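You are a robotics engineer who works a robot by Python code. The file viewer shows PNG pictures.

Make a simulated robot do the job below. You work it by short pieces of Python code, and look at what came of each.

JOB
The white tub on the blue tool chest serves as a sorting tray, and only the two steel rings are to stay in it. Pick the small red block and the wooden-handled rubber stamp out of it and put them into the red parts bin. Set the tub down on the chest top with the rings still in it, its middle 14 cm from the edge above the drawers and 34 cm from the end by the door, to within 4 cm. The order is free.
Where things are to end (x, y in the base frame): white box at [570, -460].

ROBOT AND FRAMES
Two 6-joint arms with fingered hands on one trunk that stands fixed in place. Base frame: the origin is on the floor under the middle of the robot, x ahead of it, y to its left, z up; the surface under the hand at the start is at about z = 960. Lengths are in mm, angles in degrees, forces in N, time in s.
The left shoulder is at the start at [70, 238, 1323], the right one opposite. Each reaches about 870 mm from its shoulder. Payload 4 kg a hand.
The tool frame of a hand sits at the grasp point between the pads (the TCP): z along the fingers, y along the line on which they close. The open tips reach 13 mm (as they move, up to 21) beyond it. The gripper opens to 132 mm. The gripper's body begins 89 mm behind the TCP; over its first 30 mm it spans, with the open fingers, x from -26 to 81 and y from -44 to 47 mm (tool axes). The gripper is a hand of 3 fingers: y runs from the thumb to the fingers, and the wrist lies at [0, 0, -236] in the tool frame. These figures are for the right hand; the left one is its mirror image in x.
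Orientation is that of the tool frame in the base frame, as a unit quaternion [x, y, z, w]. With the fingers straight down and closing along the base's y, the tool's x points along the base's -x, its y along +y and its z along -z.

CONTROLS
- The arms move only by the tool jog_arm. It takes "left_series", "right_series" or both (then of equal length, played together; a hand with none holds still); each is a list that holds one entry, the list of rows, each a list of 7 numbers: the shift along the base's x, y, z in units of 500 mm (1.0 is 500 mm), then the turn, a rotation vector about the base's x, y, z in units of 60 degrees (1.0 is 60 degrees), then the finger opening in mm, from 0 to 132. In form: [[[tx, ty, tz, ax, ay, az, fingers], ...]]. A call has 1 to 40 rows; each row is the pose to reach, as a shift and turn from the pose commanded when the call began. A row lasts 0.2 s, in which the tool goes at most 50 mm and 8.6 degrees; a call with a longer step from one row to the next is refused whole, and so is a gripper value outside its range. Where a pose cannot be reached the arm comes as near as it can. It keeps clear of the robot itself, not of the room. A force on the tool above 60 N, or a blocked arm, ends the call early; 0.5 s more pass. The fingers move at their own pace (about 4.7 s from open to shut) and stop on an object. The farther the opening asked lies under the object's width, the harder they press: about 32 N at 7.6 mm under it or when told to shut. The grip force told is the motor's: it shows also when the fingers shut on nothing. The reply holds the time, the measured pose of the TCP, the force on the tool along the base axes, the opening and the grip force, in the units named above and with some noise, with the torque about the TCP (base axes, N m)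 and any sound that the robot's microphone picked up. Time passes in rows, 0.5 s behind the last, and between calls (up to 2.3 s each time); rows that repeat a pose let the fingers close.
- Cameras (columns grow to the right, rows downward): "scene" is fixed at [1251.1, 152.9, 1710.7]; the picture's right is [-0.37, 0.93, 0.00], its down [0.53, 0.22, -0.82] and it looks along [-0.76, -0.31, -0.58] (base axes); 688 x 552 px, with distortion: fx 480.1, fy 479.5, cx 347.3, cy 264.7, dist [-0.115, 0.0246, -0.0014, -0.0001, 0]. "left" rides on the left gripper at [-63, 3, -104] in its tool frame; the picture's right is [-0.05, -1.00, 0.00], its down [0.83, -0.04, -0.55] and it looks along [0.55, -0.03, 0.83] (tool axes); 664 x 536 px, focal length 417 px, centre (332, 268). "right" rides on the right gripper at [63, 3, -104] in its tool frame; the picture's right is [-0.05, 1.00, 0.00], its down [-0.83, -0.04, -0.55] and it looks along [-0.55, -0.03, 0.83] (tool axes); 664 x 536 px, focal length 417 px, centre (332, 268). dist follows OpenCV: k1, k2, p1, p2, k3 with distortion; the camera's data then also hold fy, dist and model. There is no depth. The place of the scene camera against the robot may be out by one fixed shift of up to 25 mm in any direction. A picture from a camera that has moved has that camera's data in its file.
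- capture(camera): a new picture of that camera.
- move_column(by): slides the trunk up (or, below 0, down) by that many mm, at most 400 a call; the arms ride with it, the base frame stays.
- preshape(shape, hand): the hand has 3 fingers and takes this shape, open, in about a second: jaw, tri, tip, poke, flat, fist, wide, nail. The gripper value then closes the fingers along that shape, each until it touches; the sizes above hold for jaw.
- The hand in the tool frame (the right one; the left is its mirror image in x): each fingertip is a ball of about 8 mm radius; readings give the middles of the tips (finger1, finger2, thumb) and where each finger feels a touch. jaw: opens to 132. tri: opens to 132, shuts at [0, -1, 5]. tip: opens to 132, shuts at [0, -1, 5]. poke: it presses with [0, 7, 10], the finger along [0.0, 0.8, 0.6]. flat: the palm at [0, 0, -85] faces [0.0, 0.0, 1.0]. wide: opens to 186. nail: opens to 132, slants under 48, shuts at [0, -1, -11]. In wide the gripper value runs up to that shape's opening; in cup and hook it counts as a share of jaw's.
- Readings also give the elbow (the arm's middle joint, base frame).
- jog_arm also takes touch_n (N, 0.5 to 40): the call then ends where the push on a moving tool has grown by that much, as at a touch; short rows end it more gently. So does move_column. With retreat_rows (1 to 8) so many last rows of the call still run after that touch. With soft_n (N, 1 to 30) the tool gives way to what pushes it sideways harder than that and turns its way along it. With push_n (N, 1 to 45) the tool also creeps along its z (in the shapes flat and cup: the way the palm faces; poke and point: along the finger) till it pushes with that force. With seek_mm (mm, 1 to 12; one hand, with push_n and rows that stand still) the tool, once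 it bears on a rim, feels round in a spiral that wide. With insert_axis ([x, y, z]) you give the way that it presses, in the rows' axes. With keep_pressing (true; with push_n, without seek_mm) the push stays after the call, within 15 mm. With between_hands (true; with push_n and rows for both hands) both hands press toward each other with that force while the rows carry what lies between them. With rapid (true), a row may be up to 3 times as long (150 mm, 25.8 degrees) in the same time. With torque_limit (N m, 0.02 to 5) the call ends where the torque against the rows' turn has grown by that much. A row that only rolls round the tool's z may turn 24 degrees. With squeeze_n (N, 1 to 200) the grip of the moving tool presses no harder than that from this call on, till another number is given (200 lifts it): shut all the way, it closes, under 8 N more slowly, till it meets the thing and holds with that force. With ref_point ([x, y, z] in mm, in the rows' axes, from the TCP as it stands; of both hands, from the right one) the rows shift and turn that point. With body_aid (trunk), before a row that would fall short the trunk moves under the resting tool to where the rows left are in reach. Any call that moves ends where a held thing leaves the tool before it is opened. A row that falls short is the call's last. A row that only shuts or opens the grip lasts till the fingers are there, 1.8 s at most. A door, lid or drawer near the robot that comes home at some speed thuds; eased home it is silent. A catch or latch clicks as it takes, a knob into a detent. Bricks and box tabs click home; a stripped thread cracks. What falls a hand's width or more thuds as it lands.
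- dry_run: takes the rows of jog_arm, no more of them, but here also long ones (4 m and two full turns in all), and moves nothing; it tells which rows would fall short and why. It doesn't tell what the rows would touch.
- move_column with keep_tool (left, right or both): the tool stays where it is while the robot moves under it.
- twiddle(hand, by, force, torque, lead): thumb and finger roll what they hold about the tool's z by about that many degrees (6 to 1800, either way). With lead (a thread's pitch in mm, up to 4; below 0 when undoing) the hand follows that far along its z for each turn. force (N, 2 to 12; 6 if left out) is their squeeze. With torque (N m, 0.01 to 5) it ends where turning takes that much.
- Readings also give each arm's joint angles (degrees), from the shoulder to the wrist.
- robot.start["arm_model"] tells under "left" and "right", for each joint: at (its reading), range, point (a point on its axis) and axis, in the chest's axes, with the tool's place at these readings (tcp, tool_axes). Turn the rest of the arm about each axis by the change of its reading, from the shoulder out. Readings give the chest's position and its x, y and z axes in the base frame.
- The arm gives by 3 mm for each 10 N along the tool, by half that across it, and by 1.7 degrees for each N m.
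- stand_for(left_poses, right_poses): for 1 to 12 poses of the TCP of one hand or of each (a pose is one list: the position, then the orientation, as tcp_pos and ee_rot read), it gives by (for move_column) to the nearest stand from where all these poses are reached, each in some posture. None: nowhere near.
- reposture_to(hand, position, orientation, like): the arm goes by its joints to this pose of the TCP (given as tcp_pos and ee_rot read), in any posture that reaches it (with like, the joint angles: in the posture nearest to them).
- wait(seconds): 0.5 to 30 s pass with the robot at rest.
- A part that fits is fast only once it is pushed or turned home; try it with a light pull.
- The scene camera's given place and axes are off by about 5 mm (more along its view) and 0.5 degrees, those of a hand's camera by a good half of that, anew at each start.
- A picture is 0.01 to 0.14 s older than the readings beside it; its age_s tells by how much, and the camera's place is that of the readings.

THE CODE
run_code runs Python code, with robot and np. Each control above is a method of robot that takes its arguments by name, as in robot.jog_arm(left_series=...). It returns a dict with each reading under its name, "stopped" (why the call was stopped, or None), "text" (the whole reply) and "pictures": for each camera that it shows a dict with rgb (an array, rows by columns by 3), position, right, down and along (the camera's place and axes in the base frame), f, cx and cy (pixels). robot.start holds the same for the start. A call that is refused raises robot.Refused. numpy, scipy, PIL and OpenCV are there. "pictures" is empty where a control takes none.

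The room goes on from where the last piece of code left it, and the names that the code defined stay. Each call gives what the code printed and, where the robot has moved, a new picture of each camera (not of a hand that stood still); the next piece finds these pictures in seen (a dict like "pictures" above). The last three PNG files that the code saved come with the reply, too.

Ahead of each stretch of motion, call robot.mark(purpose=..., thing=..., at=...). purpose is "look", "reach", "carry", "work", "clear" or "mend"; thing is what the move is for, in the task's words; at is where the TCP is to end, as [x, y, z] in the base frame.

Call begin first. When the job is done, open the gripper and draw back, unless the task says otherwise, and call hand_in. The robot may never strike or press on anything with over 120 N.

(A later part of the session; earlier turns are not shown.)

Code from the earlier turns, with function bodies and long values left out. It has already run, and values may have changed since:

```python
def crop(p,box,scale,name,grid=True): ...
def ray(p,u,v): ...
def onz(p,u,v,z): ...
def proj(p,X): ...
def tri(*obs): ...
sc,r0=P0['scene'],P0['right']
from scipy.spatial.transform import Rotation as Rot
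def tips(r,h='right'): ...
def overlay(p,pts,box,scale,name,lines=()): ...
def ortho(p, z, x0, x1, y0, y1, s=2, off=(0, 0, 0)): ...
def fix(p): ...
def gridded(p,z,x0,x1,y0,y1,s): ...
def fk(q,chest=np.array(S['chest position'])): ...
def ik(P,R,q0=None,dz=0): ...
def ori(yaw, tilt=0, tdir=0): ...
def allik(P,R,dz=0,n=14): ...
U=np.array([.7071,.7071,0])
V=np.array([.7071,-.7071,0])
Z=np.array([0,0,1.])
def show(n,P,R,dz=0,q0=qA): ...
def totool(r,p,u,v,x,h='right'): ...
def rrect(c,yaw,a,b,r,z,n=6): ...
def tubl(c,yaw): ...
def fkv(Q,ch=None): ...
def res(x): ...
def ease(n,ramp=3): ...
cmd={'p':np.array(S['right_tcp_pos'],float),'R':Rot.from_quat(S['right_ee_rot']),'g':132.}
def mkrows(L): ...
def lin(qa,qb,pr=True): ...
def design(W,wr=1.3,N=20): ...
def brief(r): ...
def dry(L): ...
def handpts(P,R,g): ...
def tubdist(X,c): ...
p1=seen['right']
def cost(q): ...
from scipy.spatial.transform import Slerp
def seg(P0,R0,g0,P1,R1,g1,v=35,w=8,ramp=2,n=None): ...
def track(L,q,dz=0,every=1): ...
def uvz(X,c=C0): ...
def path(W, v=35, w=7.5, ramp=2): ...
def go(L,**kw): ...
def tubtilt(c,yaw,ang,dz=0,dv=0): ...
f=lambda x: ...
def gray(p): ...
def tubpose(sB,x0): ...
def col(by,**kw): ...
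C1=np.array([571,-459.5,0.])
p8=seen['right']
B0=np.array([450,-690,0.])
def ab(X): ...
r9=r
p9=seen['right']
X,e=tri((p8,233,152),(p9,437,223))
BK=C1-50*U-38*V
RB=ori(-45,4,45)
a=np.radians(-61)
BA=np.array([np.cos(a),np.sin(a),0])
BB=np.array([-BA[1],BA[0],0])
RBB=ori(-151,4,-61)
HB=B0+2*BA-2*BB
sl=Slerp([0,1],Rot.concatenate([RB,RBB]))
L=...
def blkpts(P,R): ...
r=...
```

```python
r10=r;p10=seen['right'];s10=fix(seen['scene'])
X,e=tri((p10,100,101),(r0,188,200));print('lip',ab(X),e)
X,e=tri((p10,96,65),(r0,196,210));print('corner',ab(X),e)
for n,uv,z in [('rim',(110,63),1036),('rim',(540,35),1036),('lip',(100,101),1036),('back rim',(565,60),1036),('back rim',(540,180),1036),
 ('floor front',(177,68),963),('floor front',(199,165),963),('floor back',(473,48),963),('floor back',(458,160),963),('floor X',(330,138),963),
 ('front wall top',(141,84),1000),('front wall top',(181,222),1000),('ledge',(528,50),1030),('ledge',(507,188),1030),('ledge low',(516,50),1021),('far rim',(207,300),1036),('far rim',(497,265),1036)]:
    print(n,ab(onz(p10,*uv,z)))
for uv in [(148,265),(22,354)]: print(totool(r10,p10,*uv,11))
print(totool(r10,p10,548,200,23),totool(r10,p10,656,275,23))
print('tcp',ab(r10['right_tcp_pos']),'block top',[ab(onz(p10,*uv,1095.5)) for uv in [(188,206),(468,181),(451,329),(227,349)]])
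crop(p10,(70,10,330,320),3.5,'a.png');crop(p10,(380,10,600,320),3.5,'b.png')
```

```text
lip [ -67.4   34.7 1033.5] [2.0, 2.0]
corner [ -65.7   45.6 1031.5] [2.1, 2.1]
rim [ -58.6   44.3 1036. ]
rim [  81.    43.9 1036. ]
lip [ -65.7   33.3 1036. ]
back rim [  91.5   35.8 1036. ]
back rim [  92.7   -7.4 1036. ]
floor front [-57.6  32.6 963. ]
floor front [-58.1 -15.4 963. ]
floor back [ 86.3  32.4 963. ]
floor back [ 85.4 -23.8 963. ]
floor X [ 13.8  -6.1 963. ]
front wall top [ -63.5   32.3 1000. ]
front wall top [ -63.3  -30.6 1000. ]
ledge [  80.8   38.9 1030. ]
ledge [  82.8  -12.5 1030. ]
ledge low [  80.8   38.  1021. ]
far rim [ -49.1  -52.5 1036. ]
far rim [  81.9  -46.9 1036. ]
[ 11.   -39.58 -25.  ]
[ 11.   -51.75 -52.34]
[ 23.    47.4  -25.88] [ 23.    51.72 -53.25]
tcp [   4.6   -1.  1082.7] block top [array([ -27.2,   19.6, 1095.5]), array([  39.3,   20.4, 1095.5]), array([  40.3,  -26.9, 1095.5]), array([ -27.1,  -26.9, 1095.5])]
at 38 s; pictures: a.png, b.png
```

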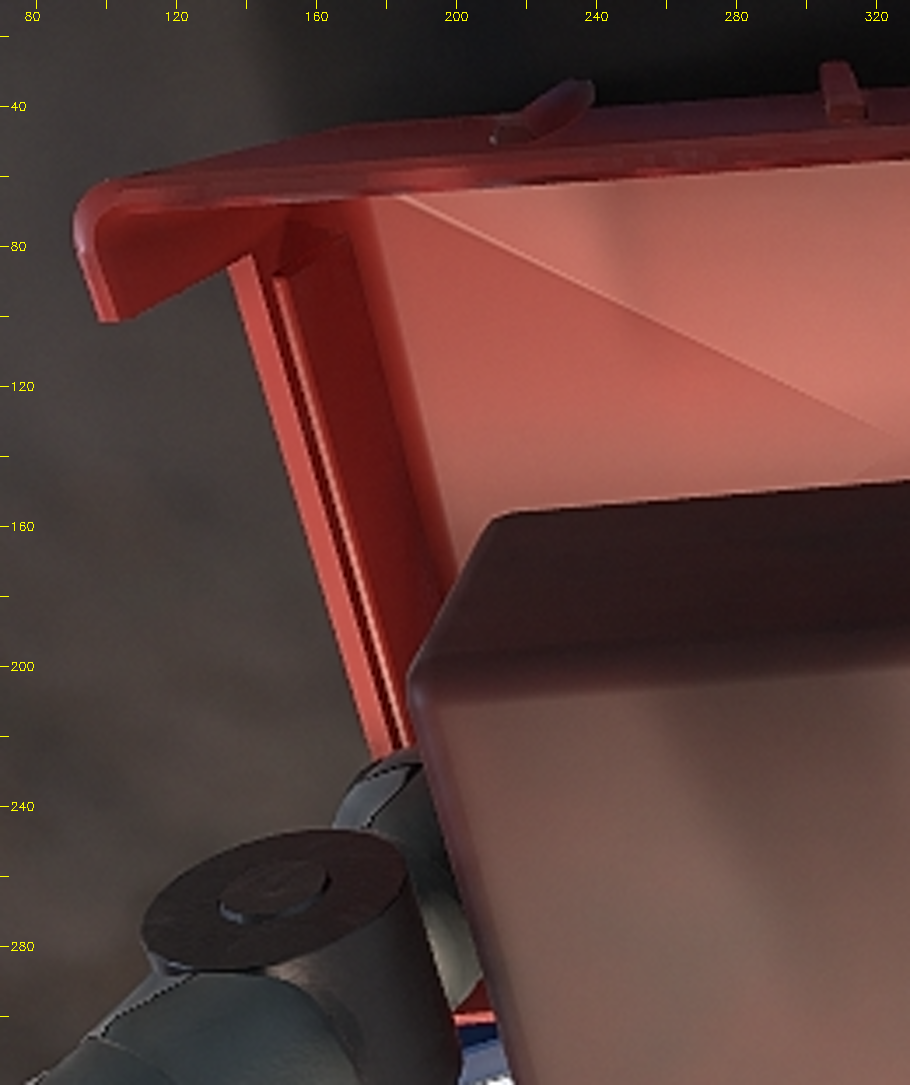

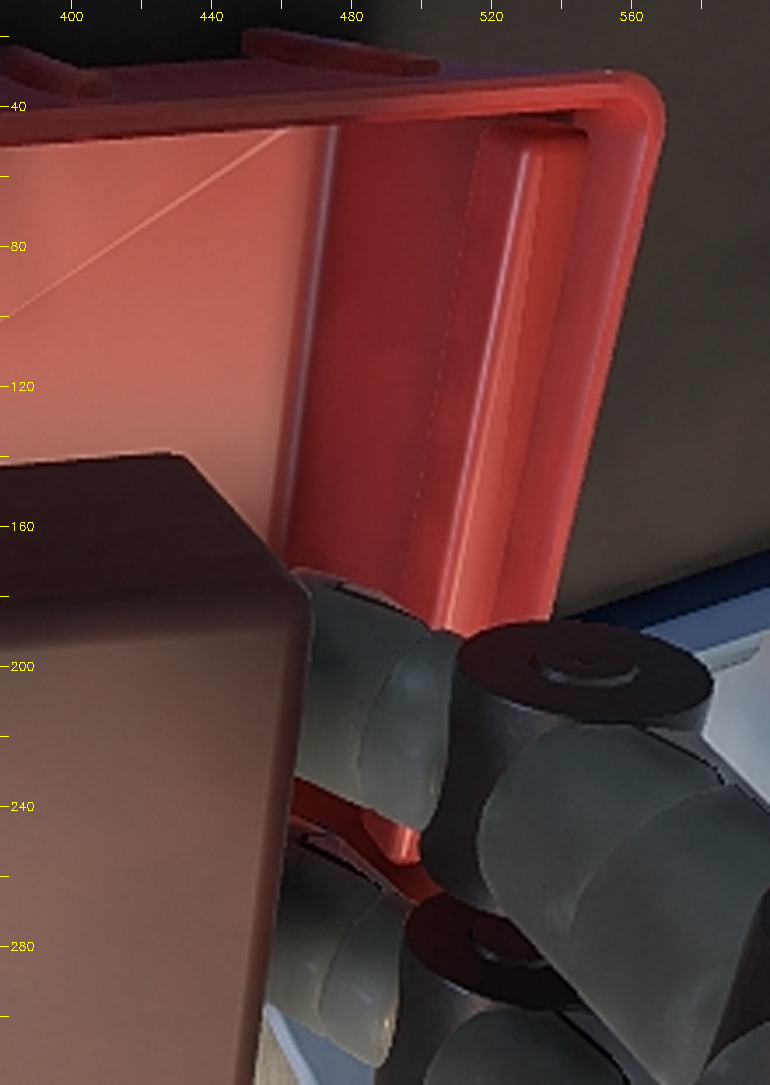

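```python
HB=B0-1.5*BA-3*BB
L=path([(HB+Z*1060,RBB,54),(HB+Z*997,RBB,54)],v=25)
Lt=seg(HB+Z*997,RBB,54,HB+Z*981,RBB,54,n=5,ramp=0)
if dry(L+Lt):
    r=go(L);print(ab(r['right_tcp_pos']))
    if r['ok'] and r['right_ft_force'][2]<-6:
        r=go(Lt,touch_n=5);print(ab(r['right_tcp_pos']))
```

```text
every row is in reach
t 40.8 stop None pos [446.8, -689.6, 997.1] F [-0.6, 0.7, -10.0] T [0.02, 0.0, -0.03] w 62.8 gf 31.9 q [23.5, 53.5, 0.0, 51.6, 45.3, -84.8, 31.1] chest [2.8, -3.0, 1426.6]
  err [0.2 0.5 0.1] [-0.   0.1 -0.2]
   right_fingertips: [[12.0, 39.5, 5.6], [-11.5, 39.3, 4.5], [0.1, -40.6, 4.2]]
   right_touch: [[12.3, 33.6, 5.3], [-12.0, 34.2, 4.5], [0.0, -36.5, 3.8]]
[ -1.9  -2.6 997.1]
time: 42.4
left_tcp_pos: [314.2, 324.1, 1360.8]
left_ee_rot: [0.0, 1.0, 0.001, -0.002]
left_ft_force: [0.7, -0.5, -1.1]
left_wrist_torque: [0.01, -0.02, 0.01]
left_grip_width: 131.7
left_finger_force: 0.1
left_shape: jaw
left_fingertips: [[-11.9, 73.9, 4.5], [12.1, 74.2, 5.4], [0.0, -75.2, 3.7]]
left_joint angles: [17.1, 135.5, 0.0, 133.2, -43.8, 75.4, -60.3]
left_elbow: [30.4, 461.0, 1654.9]
right_tcp_pos: [446.0, -689.7, 986.7]
right_ee_rot: [0.968, 0.249, 0.008, 0.034]
right_ft_force: [0.3, -0.2, -8.7]
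right_wrist_torque: [0.03, 0.04, 0.0]
right_grip_width: 62.8
right_finger_force: 32.4
right_shape: jaw
right_fingertips: [[12.0, 39.5, 5.6], [-11.5, 39.3, 4.5], [0.1, -40.6, 4.2]]
right_touch: [[11.9, 34.8, 4.8], [-11.9, 33.9, 5.2], [0.4, -36.4, 3.7]]
right_joint angles: [24.5, 52.4, 0.0, 49.1, 44.2, -83.5, 29.8]
right_elbow: [174.8, -491.9, 1260.8]
right joints allow a turn about the tool's z of: [140.0, -200.0]
trunk travel left (down, up): [-873.0, 67.0]
chest position: [2.6, -2.7, 1426.6]
chest axes: [[1.0, 0.0, -0.0023], [0.0, 1.0, 0.0018], [0.0023, -0.0018, 1.0]]
stopped in row 5 (right hand): the force on the tool changed by as much as was asked; the commanded pose now lies on the row's line, as far along as the tool got
[ -2.2  -3.4 986.7]
at 42 s; pictures: scene, right
```

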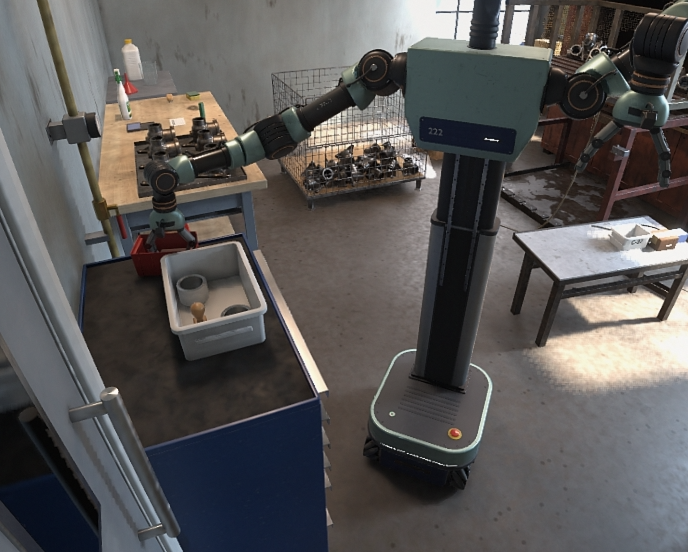

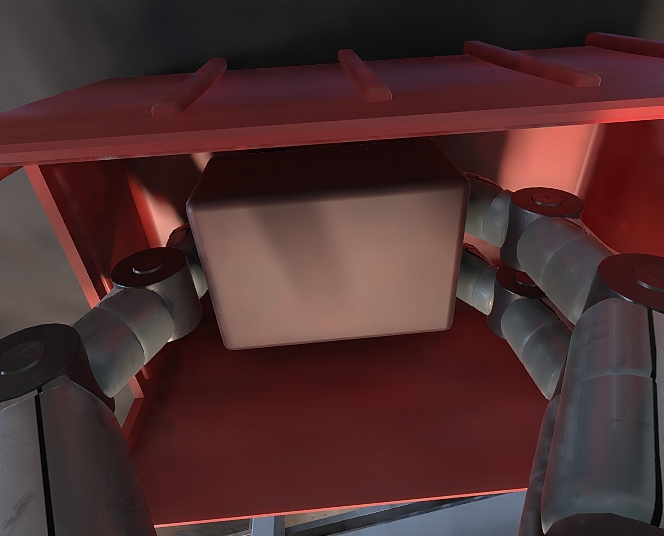

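```python
cmd.update(p=HB+Z*986.7,R=RBB,g=54)
robot.mark(purpose='clear',thing='small red block',at=(HB+Z*1075).round().tolist())
r=go([(HB+Z*985.5,RBB,54),(HB+Z*985.5,RBB,75)])
ST=C1+49*U+42.5*V;RS=ori(-225,13,-36)
if r['ok'] and r['right_finger_force']<3:
    sl=Slerp([0,1],Rot.concatenate([RBB,RS]))
    PS=ST+Z*1092-5*V
    L=path([(HB+Z*1020+BA*1,RBB,75),(HB+Z*1062+BA*1,RBB,72),(HB*.85+ST*.15+Z*1100,sl(.17),66),(HB*.3+ST*.7+Z*1102,sl(.75),56),(PS,RS,52)],v=32,w=8)
    track(L,r['right_joint angles'],105,3);print([int(handpts(*l)[:,2].min()) for l in L])
    robot.mark(purpose='reach',thing='wooden-handled rubber stamp',at=(ST+Z*1031).round().tolist())
    if dry(L): r=go(L)
```

```text
t 43.6 stop None pos [445.6, -689.7, 986.5] F [0.6, -0.7, 0.3] T [0.0, 0.03, 0.01] w 73.8 gf 0.1 q [24.8, 52.2, 0.0, 48.5, 43.8, -83.3, 29.6] chest [2.0, -2.2, 1428.1]
  err [-1.   0.4  1. ] [-0.2  0.2 -0.2]
   right_fingertips: [[11.7, 44.9, 4.8], [-12.0, 44.7, 5.2], [-0.6, -45.8, 4.3]]
   right_touch: [-, -, [-0.2, -60.4, -19.3]]
1 [ 447. -691.  996.] [ 26.  52.  48.  43. -84.  29.] 0.0 [ 184. -491. 1265.]
4 [ 450. -687. 1075.] [ 25.  59.  59.  49. -93.  38.] 0.0 [ 168. -512. 1290.]
7 [ 503. -621. 1101.] [ 29.  53.  69.  44. -99.  68.] 0.0 [ 191. -493. 1273.]
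10 [ 560. -550. 1102.] [  35.   41.   72.   32. -102.   95.] 0.0 [ 233. -448. 1246.]
13 [ 614. -477. 1097.] [  40.   28.   70.   17. -102.  118.] 0.0 [ 278. -387. 1231.]
15 [ 632. -451. 1092.] [  42.   23.   68.   12. -100.  124.] 0.0 [ 291. -364. 1230.]
[974, 995, 1027, 1054, 1076, 1079, 1080, 1080, 1081, 1081, 1081, 1079, 1076, 1073, 1071]
every row is in reach
t 47.7 stop None pos [634.1, -449.7, 1090.1] F [0.2, -0.5, 0.1] T [-0.02, 0.07, 0.02] w 52.9 gf 0.0 q [42.1, 23.1, 0.0, 68.9, 12.3, -100.4, 124.7] chest [2.7, 0.5, 1427.8]
  err [ 1.9  1.7 -1.9] [-0.1 -0.2 -0.2]
   right_fingertips: [[12.5, 34.1, 5.7], [-11.6, 34.1, 4.6], [0.1, -34.9, 4.7]]
at 48 s; pictures: scene, right
```

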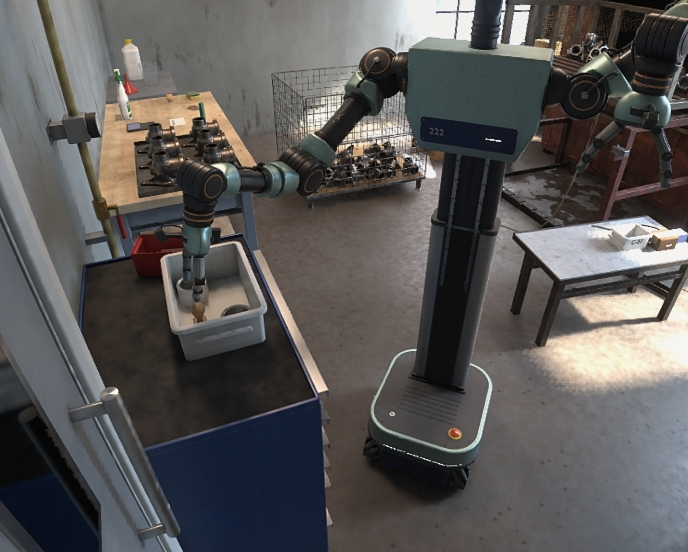

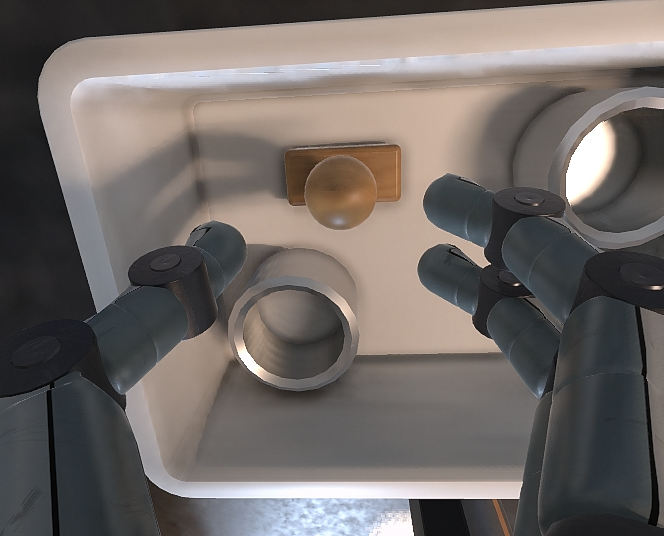

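```python
r11=r;p11=seen['right'];s11=fix(seen['scene'])
X,e=tri((p11,340.5,192.5),(p8,169,231));print(uvz(X,C1),e,'dia',73/417*np.linalg.norm(X-p11['position']))
X,e=tri((p11,340.5,192.5),(p8,169,231),(p9,515,300));print(uvz(X,C1),e)
print([uvz(onz(p11,*uv,980),C1) for uv in [(284.5,151),(401,144),(402,201),(288,206)]])
print(uvz(r11['right_tcp_pos'],C1))
K=X
circ=[[np.array([K[0],K[1],z])+rad*np.array([np.cos(t),np.sin(t),0]) for t in np.linspace(0,6.29,24)] for z,rad in [(K[2],15),(980,8)]]
overlay(p11,[K],(260,120,440,260),6,'a.png',circ);overlay(p8,[K],(120,130,280,280),6,'b.png',circ)
crop(s11,(120,215,300,375),6,'c.png')
```

```text
[  49.1   43.1 1026.6] [0.2, 0.2] dia 31.877186727672594
[  48.8   43.1 1026.2] [0.7, 0.3, 0.9]
[array([ 79.6,  57.2, 980. ]), array([ 18.8,  58. , 980. ]), array([ 18. ,  28.3, 980. ]), array([ 80.3,  27.9, 980. ])]
[  51.5   37.7 1090.1]
at 48 s; pictures: a.png, b.png, c.png
```

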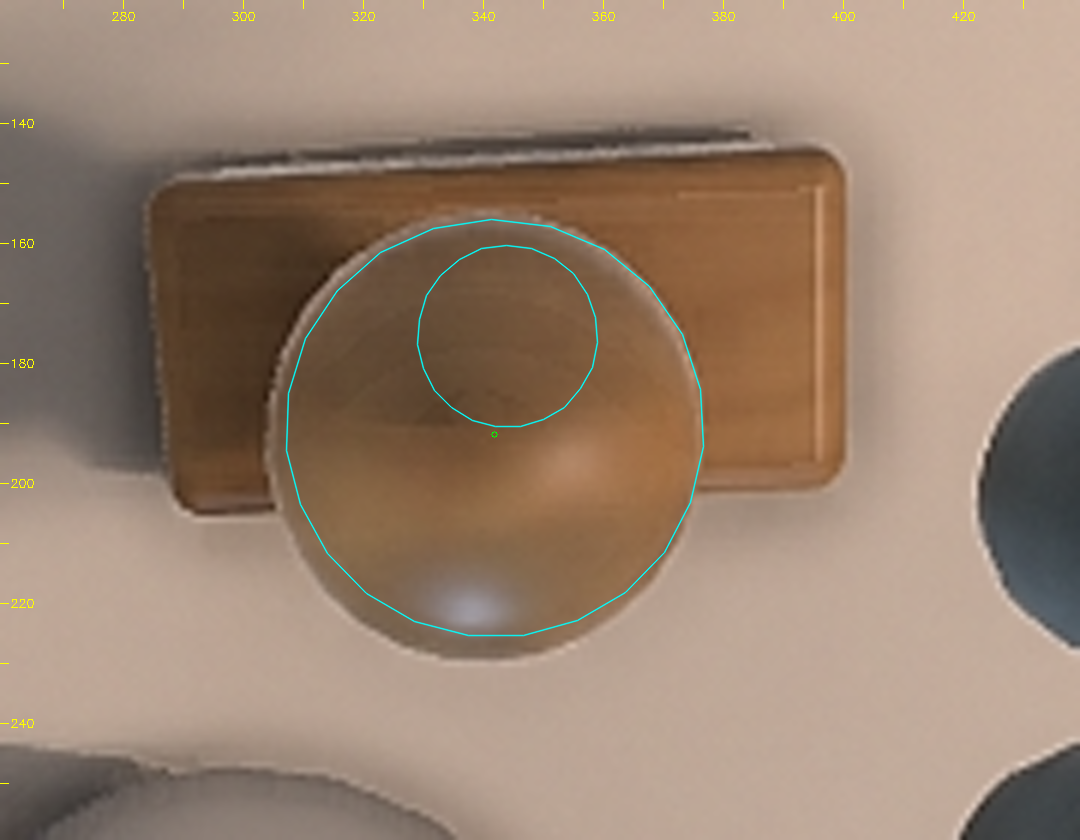

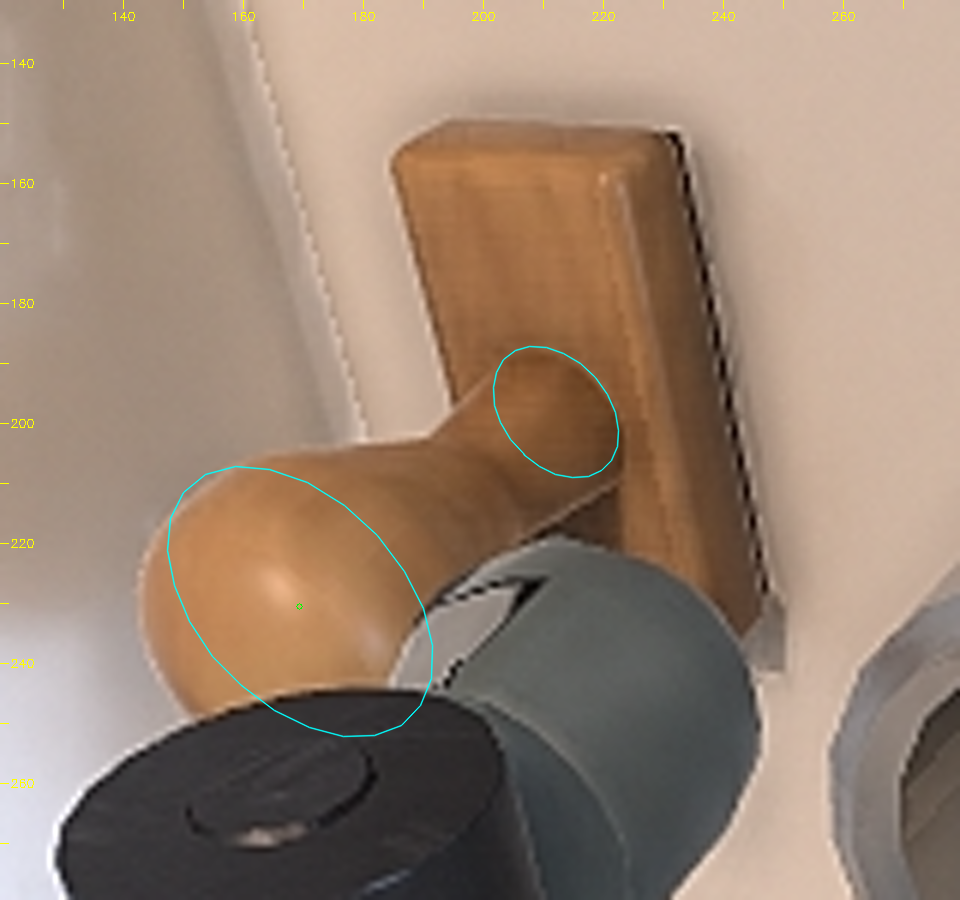

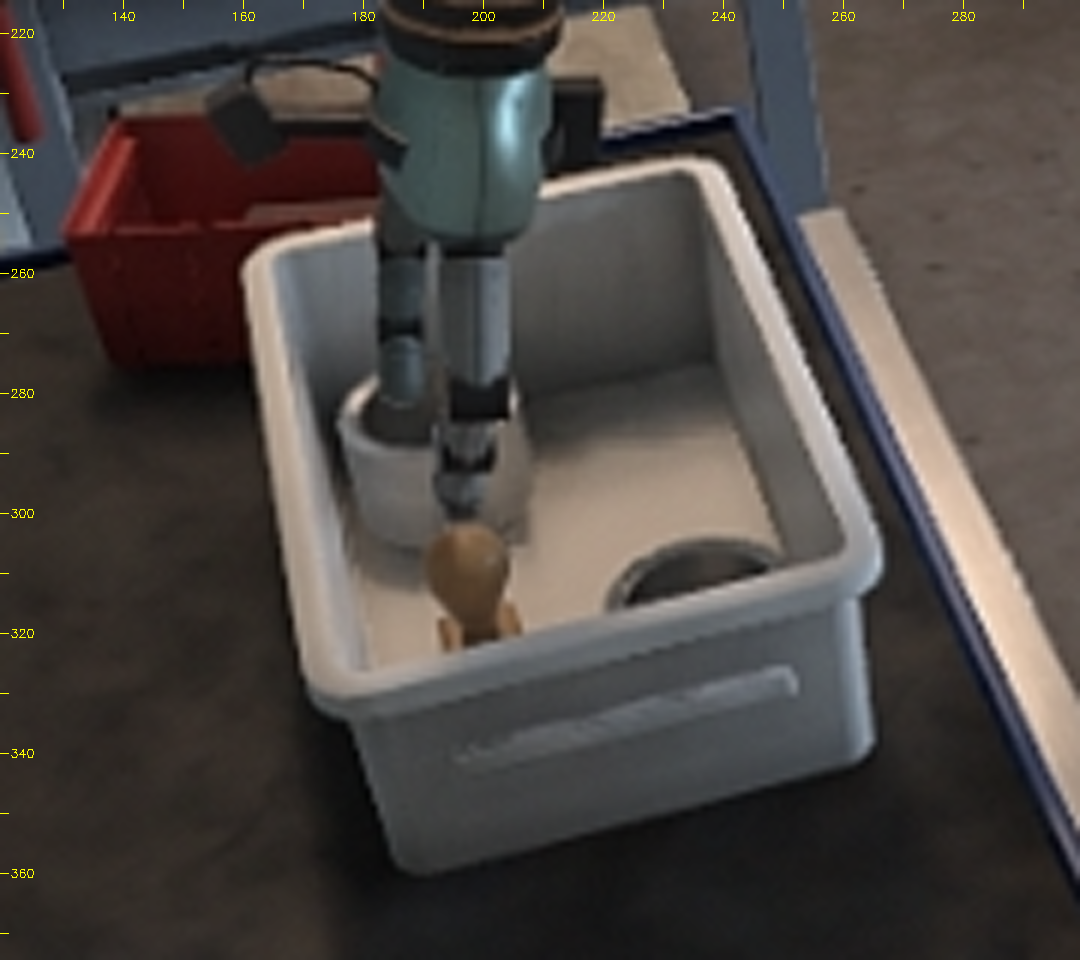

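```python
K=C1+49*U+43*V+Z*1026.4
GS=K-RS.apply([0,1,3]);print(GS)
L=path([(GS,RS,46)],v=22)
if dry(L):
    r=go(L)
    if r['ok'] and np.linalg.norm(r['right_ft_force'])<3:
        r=go([(GS,RS,16)]*2,squeeze_n=14)
```

```text
[ 636.21 -454.15 1029.36]
every row is in reach
t 49.2 stop None pos [636.7, -454.1, 1027.2] F [-0.8, -1.3, 0.5] T [0.02, 0.03, 0.01] w 46.9 gf 0.1 q [39.7, 21.9, 0.0, 61.5, 11.5, -90.8, 123.9] chest [2.6, 0.4, 1427.8]
  err [ 0.5  0.1 -2.2] [-0.1 -0.2 -0.1]
   right_fingertips: [[12.0, 31.6, 5.3], [-12.1, 31.2, 4.9], [0.5, -31.8, 3.8]]
t 50.3 stop None pos [636.8, -454.1, 1027.2] F [0.1, -0.1, 0.9] T [-0.01, 0.04, -0.01] w 25.2 gf 14.1 q [39.7, 21.9, 0.0, 61.6, 11.5, -90.8, 124.0] chest [2.8, 0.4, 1427.8]
  err [ 0.6  0.1 -2.2] [-0.1 -0.2 -0.2]
   right_fingertips: [[12.0, 19.4, 4.6], [-12.3, 20.5, 5.1], [0.0, -20.2, 3.5]]
   right_touch: [[8.3, 14.5, 5.3], [-9.6, 15.0, 4.4], [-1.8, -14.1, 4.2]]
at 50 s; pictures: scene, right
```

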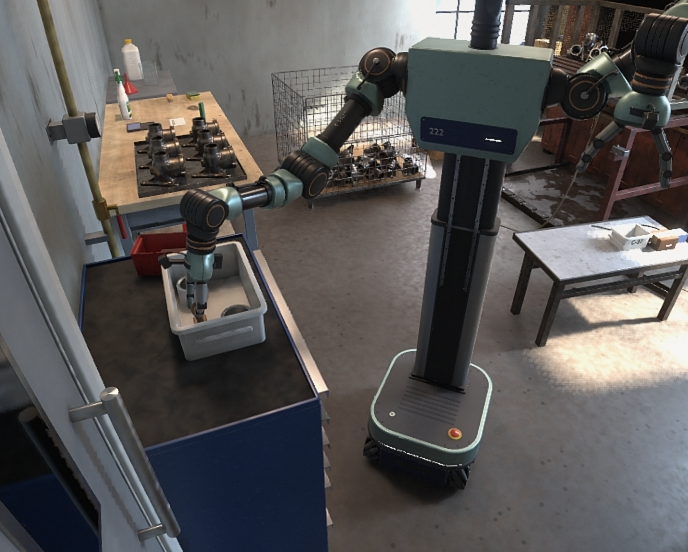

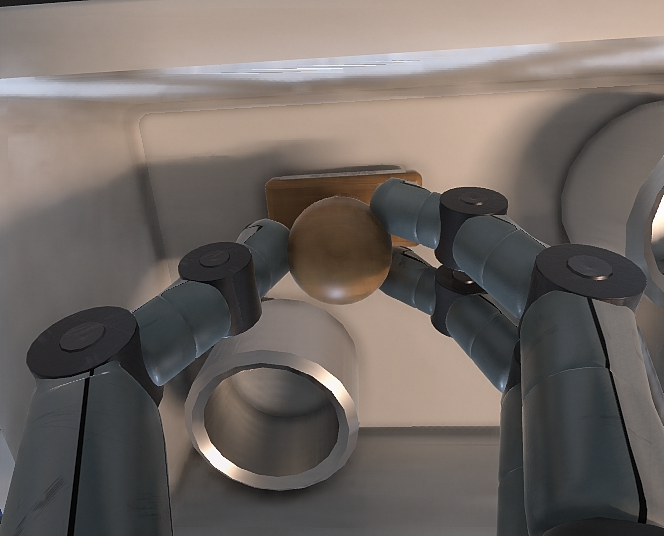

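```python
r12=r;p12=seen['right']
basetop=np.array([onz(p12,*uv,980) for uv in [(264.5,179),(421,170),(421,245)]]);print([uvz(b,C1) for b in basetop])
Rr=Rot.from_quat(r12['right_ee_rot']);bt=Rr.inv().apply(basetop-np.array(r12['right_tcp_pos']))
RS2=Rot.from_euler('z',-16,degrees=True)*RS
HS=B0+55*BA-4.5*BB;G2=GS*[1,1,0]
robot.mark(purpose='carry',thing='wooden-handled rubber stamp',at=(HS+Z*1027).round().tolist())
sl=Slerp([0,1],Rot.concatenate([RS,RS2]))
L=path([(G2+Z*1118,RS,16),(G2*.88+HS*.12+Z*1148,sl(.12),16),(G2*.25+HS*.75+Z*1148,sl(.75),16),(HS+Z*1118,RS2,16)],v=32)
track(L+[(HS+Z*1022,RS2,16)],r['right_joint angles'],105,3)
if dry(L): r=go(L)
```

```text
[array([ 77.8,  58.5, 980. ]), array([ 17.5,  59.3, 980. ]), array([ 16.8,  29.5, 980. ])]
1 [ 636. -454. 1042.] [ 41.  22.  62.  11. -93. 124.] 0.0 [ 287. -358. 1222.]
4 [ 636. -455. 1121.] [  45.   24.   68.   12. -104.  124.] 0.0 [ 301. -366. 1243.]
7 [ 595. -527. 1148.] [  43.   35.   72.   22. -106.  125.] 0.0 [ 271. -421. 1255.]
10 [ 547. -610. 1148.] [  38.   47.   70.   33. -102.  126.] 0.0 [ 227. -474. 1274.]
13 [ 501. -690. 1144.] [ 34.  57.  63.  41. -95. 123.] 0.0 [ 194. -507. 1301.]
16 [ 473. -740. 1118.] [ 33.  60.  53.  43. -89. 119.] 0.0 [ 185. -514. 1309.]
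17 [ 473. -740. 1022.] [ 33.  53.  41.  39. -76. 115.] 0.0 [ 200. -494. 1281.]
every row is in reach
t 54.4 stop None pos [473.3, -741.5, 1116.7] F [0.2, -0.1, -0.1] T [0.02, -0.02, -0.01] w 25.1 gf 14.0 q [33.0, 59.9, 0.0, 53.5, 43.1, -88.6, 119.0] chest [2.7, -1.1, 1426.9]
  err [ 0.6 -1.2 -1.3] [-0.   0.1  0. ]
   right_fingertips: [[12.0, 19.4, 4.6], [-12.3, 20.5, 5.1], [0.0, -20.2, 3.5]]
   right_touch: [[8.1, 14.7, 5.0], [-8.4, 14.6, 4.5], [-1.0, -14.2, 4.1]]
at 54 s; pictures: scene, right
```

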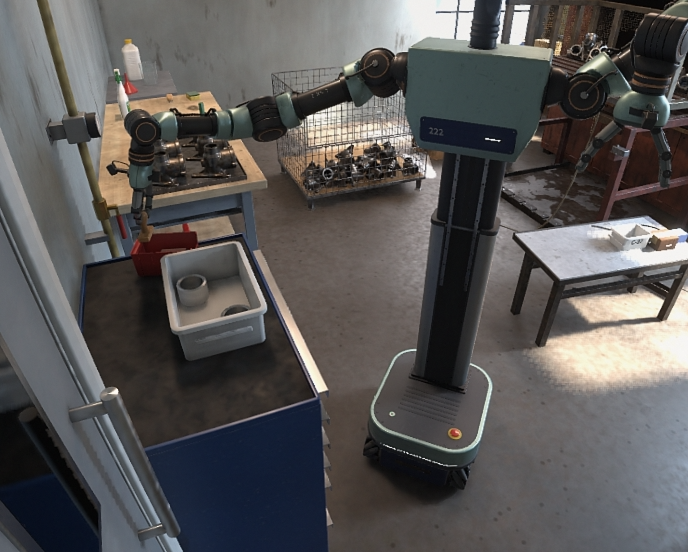

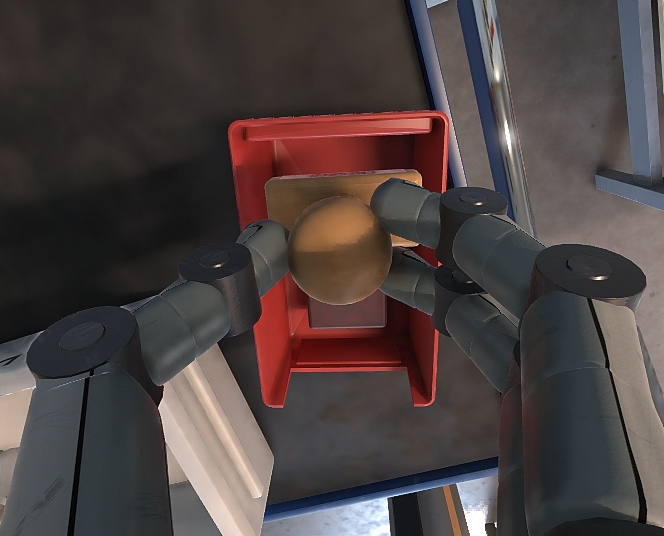

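```python
r13=r;p13=seen['right']
print('base',[ab(x) for x in Rot.from_quat(r13['right_ee_rot']).apply(bt)+np.array(r13['right_tcp_pos'])],'tcp',ab(r13['right_tcp_pos']),'tips',[ab(t) for t in tips(r13)])
print('block front',[ab(onz(p13,*uv,999)) for uv in [(310,328),(386,326)]])
print('ledge',[ab(onz(p13,*uv,1027)) for uv in [(246,139),(430,132)]])
print('rim',[ab(onz(p13,*uv,1034)) for uv in [(230,135),(447,125),(264,400),(435,398)]])
```

```text
base [array([  71.9,   22.8, 1069.4]), array([  72.9,  -37.4, 1069.5]), array([  43.1,  -38.3, 1069.6])] tcp [  56.3   -4.6 1116.7] tips [array([  69.1,  -23.9, 1114.2]), array([  45.6,  -24.9, 1108.3]), array([  57. ,   15.7, 1114. ])]
block front [array([-34.7,  19.2, 999. ]), array([-34.2, -28.5, 999. ])]
ledge [array([  82.4,   39.2, 1027. ]), array([  81.8,  -46.6, 1027. ])]
rim [array([  84.9,   44.6, 1034. ]), array([  84.9,  -52.7, 1034. ]), array([ -62. ,   44.4, 1034. ]), array([ -61.4,  -53.5, 1034. ])]
at 54 s; pictures: none, as the robot has not moved
```

```python
HS=B0+53*BA-2.5*BB
L=path([(HS+Z*1095,RS2,16),(HS+Z*1036,RS2,16)],v=25)
Lt=seg(HS+Z*1036,RS2,16,HS+Z*1023,RS2,16,n=5,ramp=0)
if dry(L+Lt):
    r=go(L);print(ab(r['right_tcp_pos']))
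    if r['ok'] and np.linalg.norm(r['right_ft_force'])<2.5:
        r=go(Lt,touch_n=2.5);print(ab(r['right_tcp_pos']))
```

```text
every row is in reach
t 56.0 stop None pos [472.9, -737.1, 1034.5] F [0.5, 0.6, -0.5] T [-0.01, 0.02, 0.01] w 25.1 gf 14.1 q [30.7, 54.5, 0.0, 45.9, 40.5, -78.6, 116.8] chest [2.8, -1.0, 1426.9]
  err [-0.6  0.5 -1.5] [-0.   0.1  0. ]
   right_fingertips: [[12.0, 19.4, 4.6], [-12.3, 20.5, 5.1], [0.0, -20.2, 3.5]]
   right_touch: [[7.9, 15.1, 5.4], [-9.0, 14.7, 4.2], [-0.9, -14.0, 4.6]]
[  52.3   -2.8 1034.5]
time: 57.5
left_tcp_pos: [314.1, 325.6, 1359.0]
left_ee_rot: [0.0, 1.0, 0.001, -0.002]
left_ft_force: [-0.1, 0.0, 0.1]
left_wrist_torque: [-0.01, 0.01, 0.0]
left_grip_width: 131.7
left_finger_force: 0.0
left_shape: jaw
left_fingertips: [[-11.9, 73.9, 4.5], [12.1, 74.2, 5.4], [0.0, -75.2, 3.7]]
left_joint angles: [17.0, 135.7, 0.0, 133.1, -43.7, 75.3, -60.4]
left_elbow: [34.5, 462.2, 1653.9]
right_tcp_pos: [475.1, -736.8, 1028.0]
right_ee_rot: [0.856, -0.505, 0.104, 0.041]
right_ft_force: [0.7, 0.0, 0.6]
right_wrist_torque: [-0.01, -0.05, 0.02]
right_grip_width: 25.1
right_finger_force: 13.6
right_shape: jaw
right_fingertips: [[12.0, 19.4, 4.6], [-12.3, 20.5, 5.1], [0.0, -20.2, 3.5]]
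right_touch: [[8.0, 14.8, 5.6], [-9.0, 15.1, 3.9], [-1.2, -13.6, 4.3]]
right_joint angles: [30.8, 53.9, 0.0, 44.8, 40.2, -77.7, 116.3]
right_elbow: [190.3, -497.9, 1280.4]
right joints allow a turn about the tool's z of: [50.0, -280.0]
trunk travel left (down, up): [-873.0, 67.0]
chest position: [2.8, -1.1, 1426.9]
chest axes: [[1.0, 0.0, -0.0018], [0.0, 1.0, 0.0009], [0.0018, -0.0009, 1.0]]
stopped in row 5 (right hand): the force on the tool changed by as much as was asked; the commanded pose now lies on the row's line, as far along as the tool got
[  53.1   -0.7 1028. ]
at 57 s; pictures: scene, right
```

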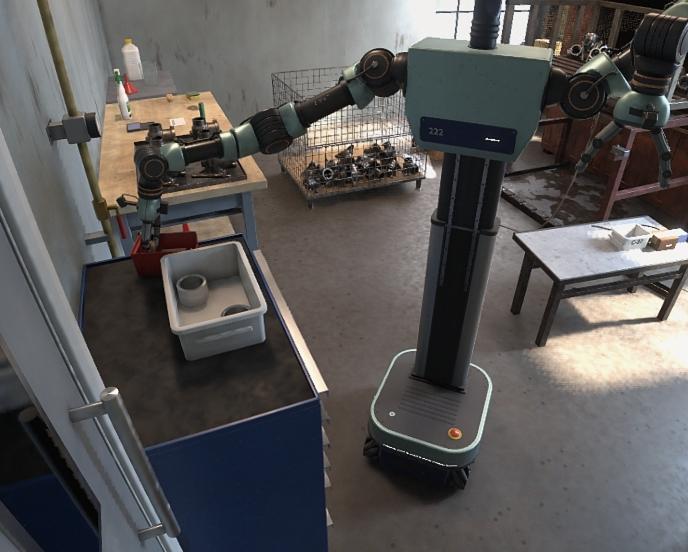

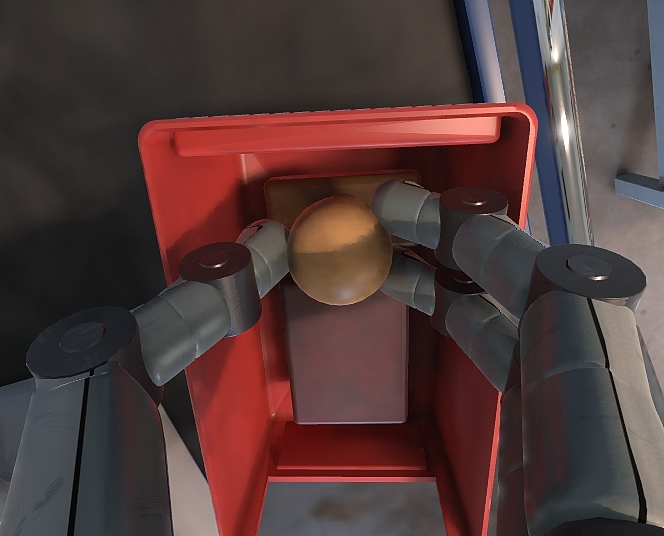

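```python
cmd.update(p=HS+Z*1028,R=RS2,g=16)
END=HS-70*BA+Z*1170
robot.mark(purpose='clear',thing='wooden-handled rubber stamp',at=END.round().tolist())
cmd['g']=44
L=[(cmd['p'],RS2,44)]+path([(HS+Z*1075,RS2,44),(END,RS2,70)],v=30)
if dry(L): r=go(L)
```

```text
every row is in reach
t 60.5 stop None pos [441.4, -673.8, 1170.7] F [-0.1, -1.0, -0.4] T [-0.04, 0.04, 0.03] w 69.3 gf 0.1 q [-5.7, 91.1, 0.0, 82.1, 82.5, -75.3, 144.7] chest [1.9, -0.8, 1427.7]
  err [1.8 2.5 0.7] [-0.1  0.2 -0. ]
   right_fingertips: [[11.8, 42.7, 4.9], [-12.3, 41.9, 5.4], [0.1, -43.7, 4.1]]
at 61 s; pictures: scene, right
```

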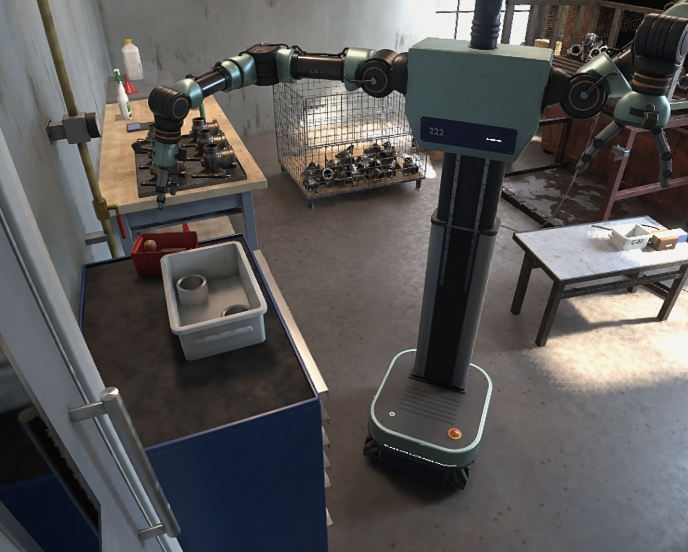

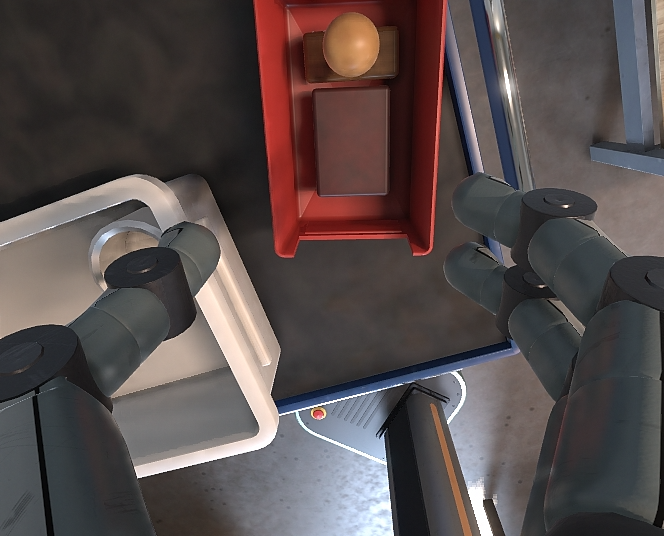

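```python
sE=fix(seen['scene']);pE=seen['right']
corner=(onz(p8,452,488,966)+onz(p1,410,221,966))/2;far=onz(pE,518,352,966)
e=(corner-far)*[1,1,0];e/=np.linalg.norm(e);nrm=np.array([e[1],-e[0],0])
rim=[uvz(onz(pE,*uv,1060),C1) for uv in [(100,209),(240,385),(200,447)]];print(rim)
c=C1+V*(rim[0][1]+rim[2][1])/2+U*(rim[1][0]+138)
print('middle',c[:2],'from drawer edge',(c-corner)@nrm,'from door end',(corner-c)@e)
overlay(sE,[],(120,215,300,375),6,'a.png',tubl((573,-465),44.5)[:1])
```

```text
[array([-111.1,   88.8, 1060. ]), array([-140.2,  -43.6, 1060. ]), array([ -92.3,  -83.6, 1060. ])]
middle [ 571.28 -462.89] from drawer edge 143.0291002641245 from door end 342.39131473877956
at 61 s; pictures: a.png
```

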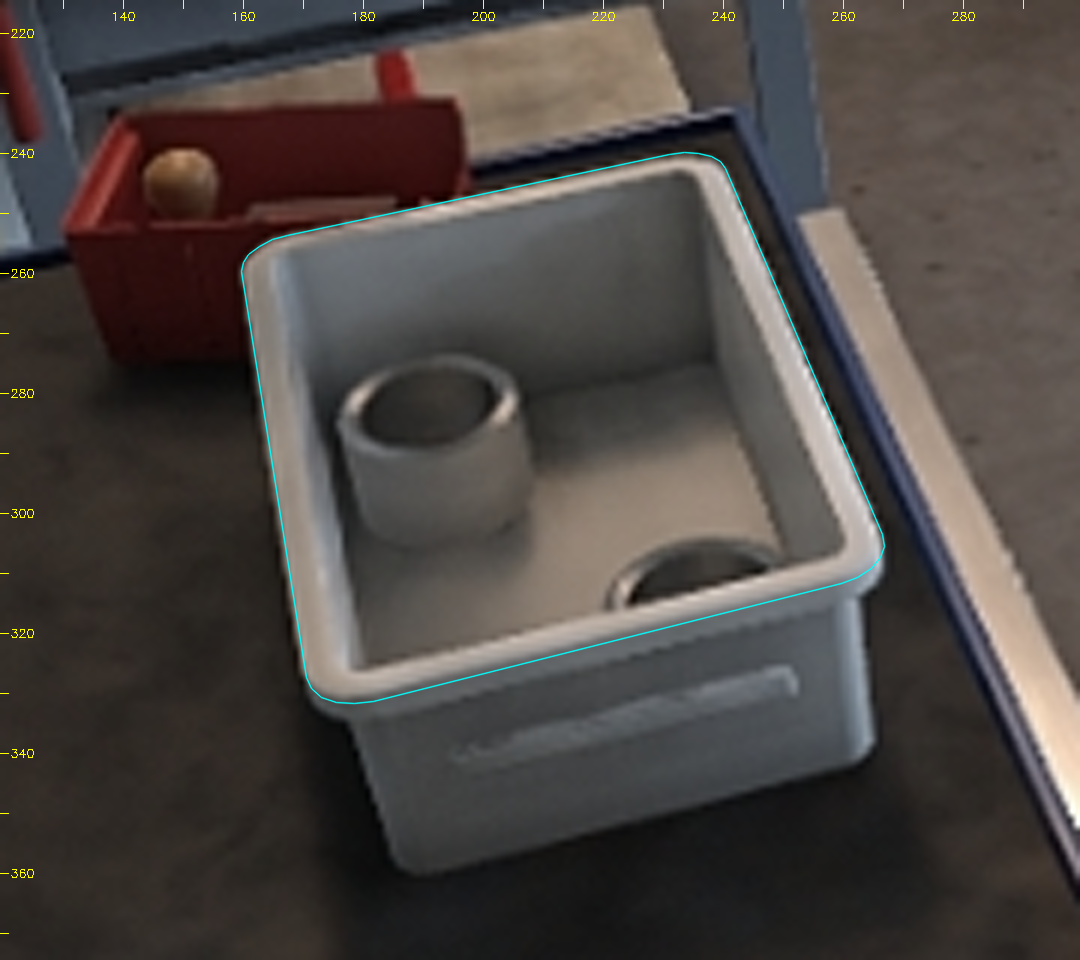

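Request:
hand_in()

```text
Handed in.
```

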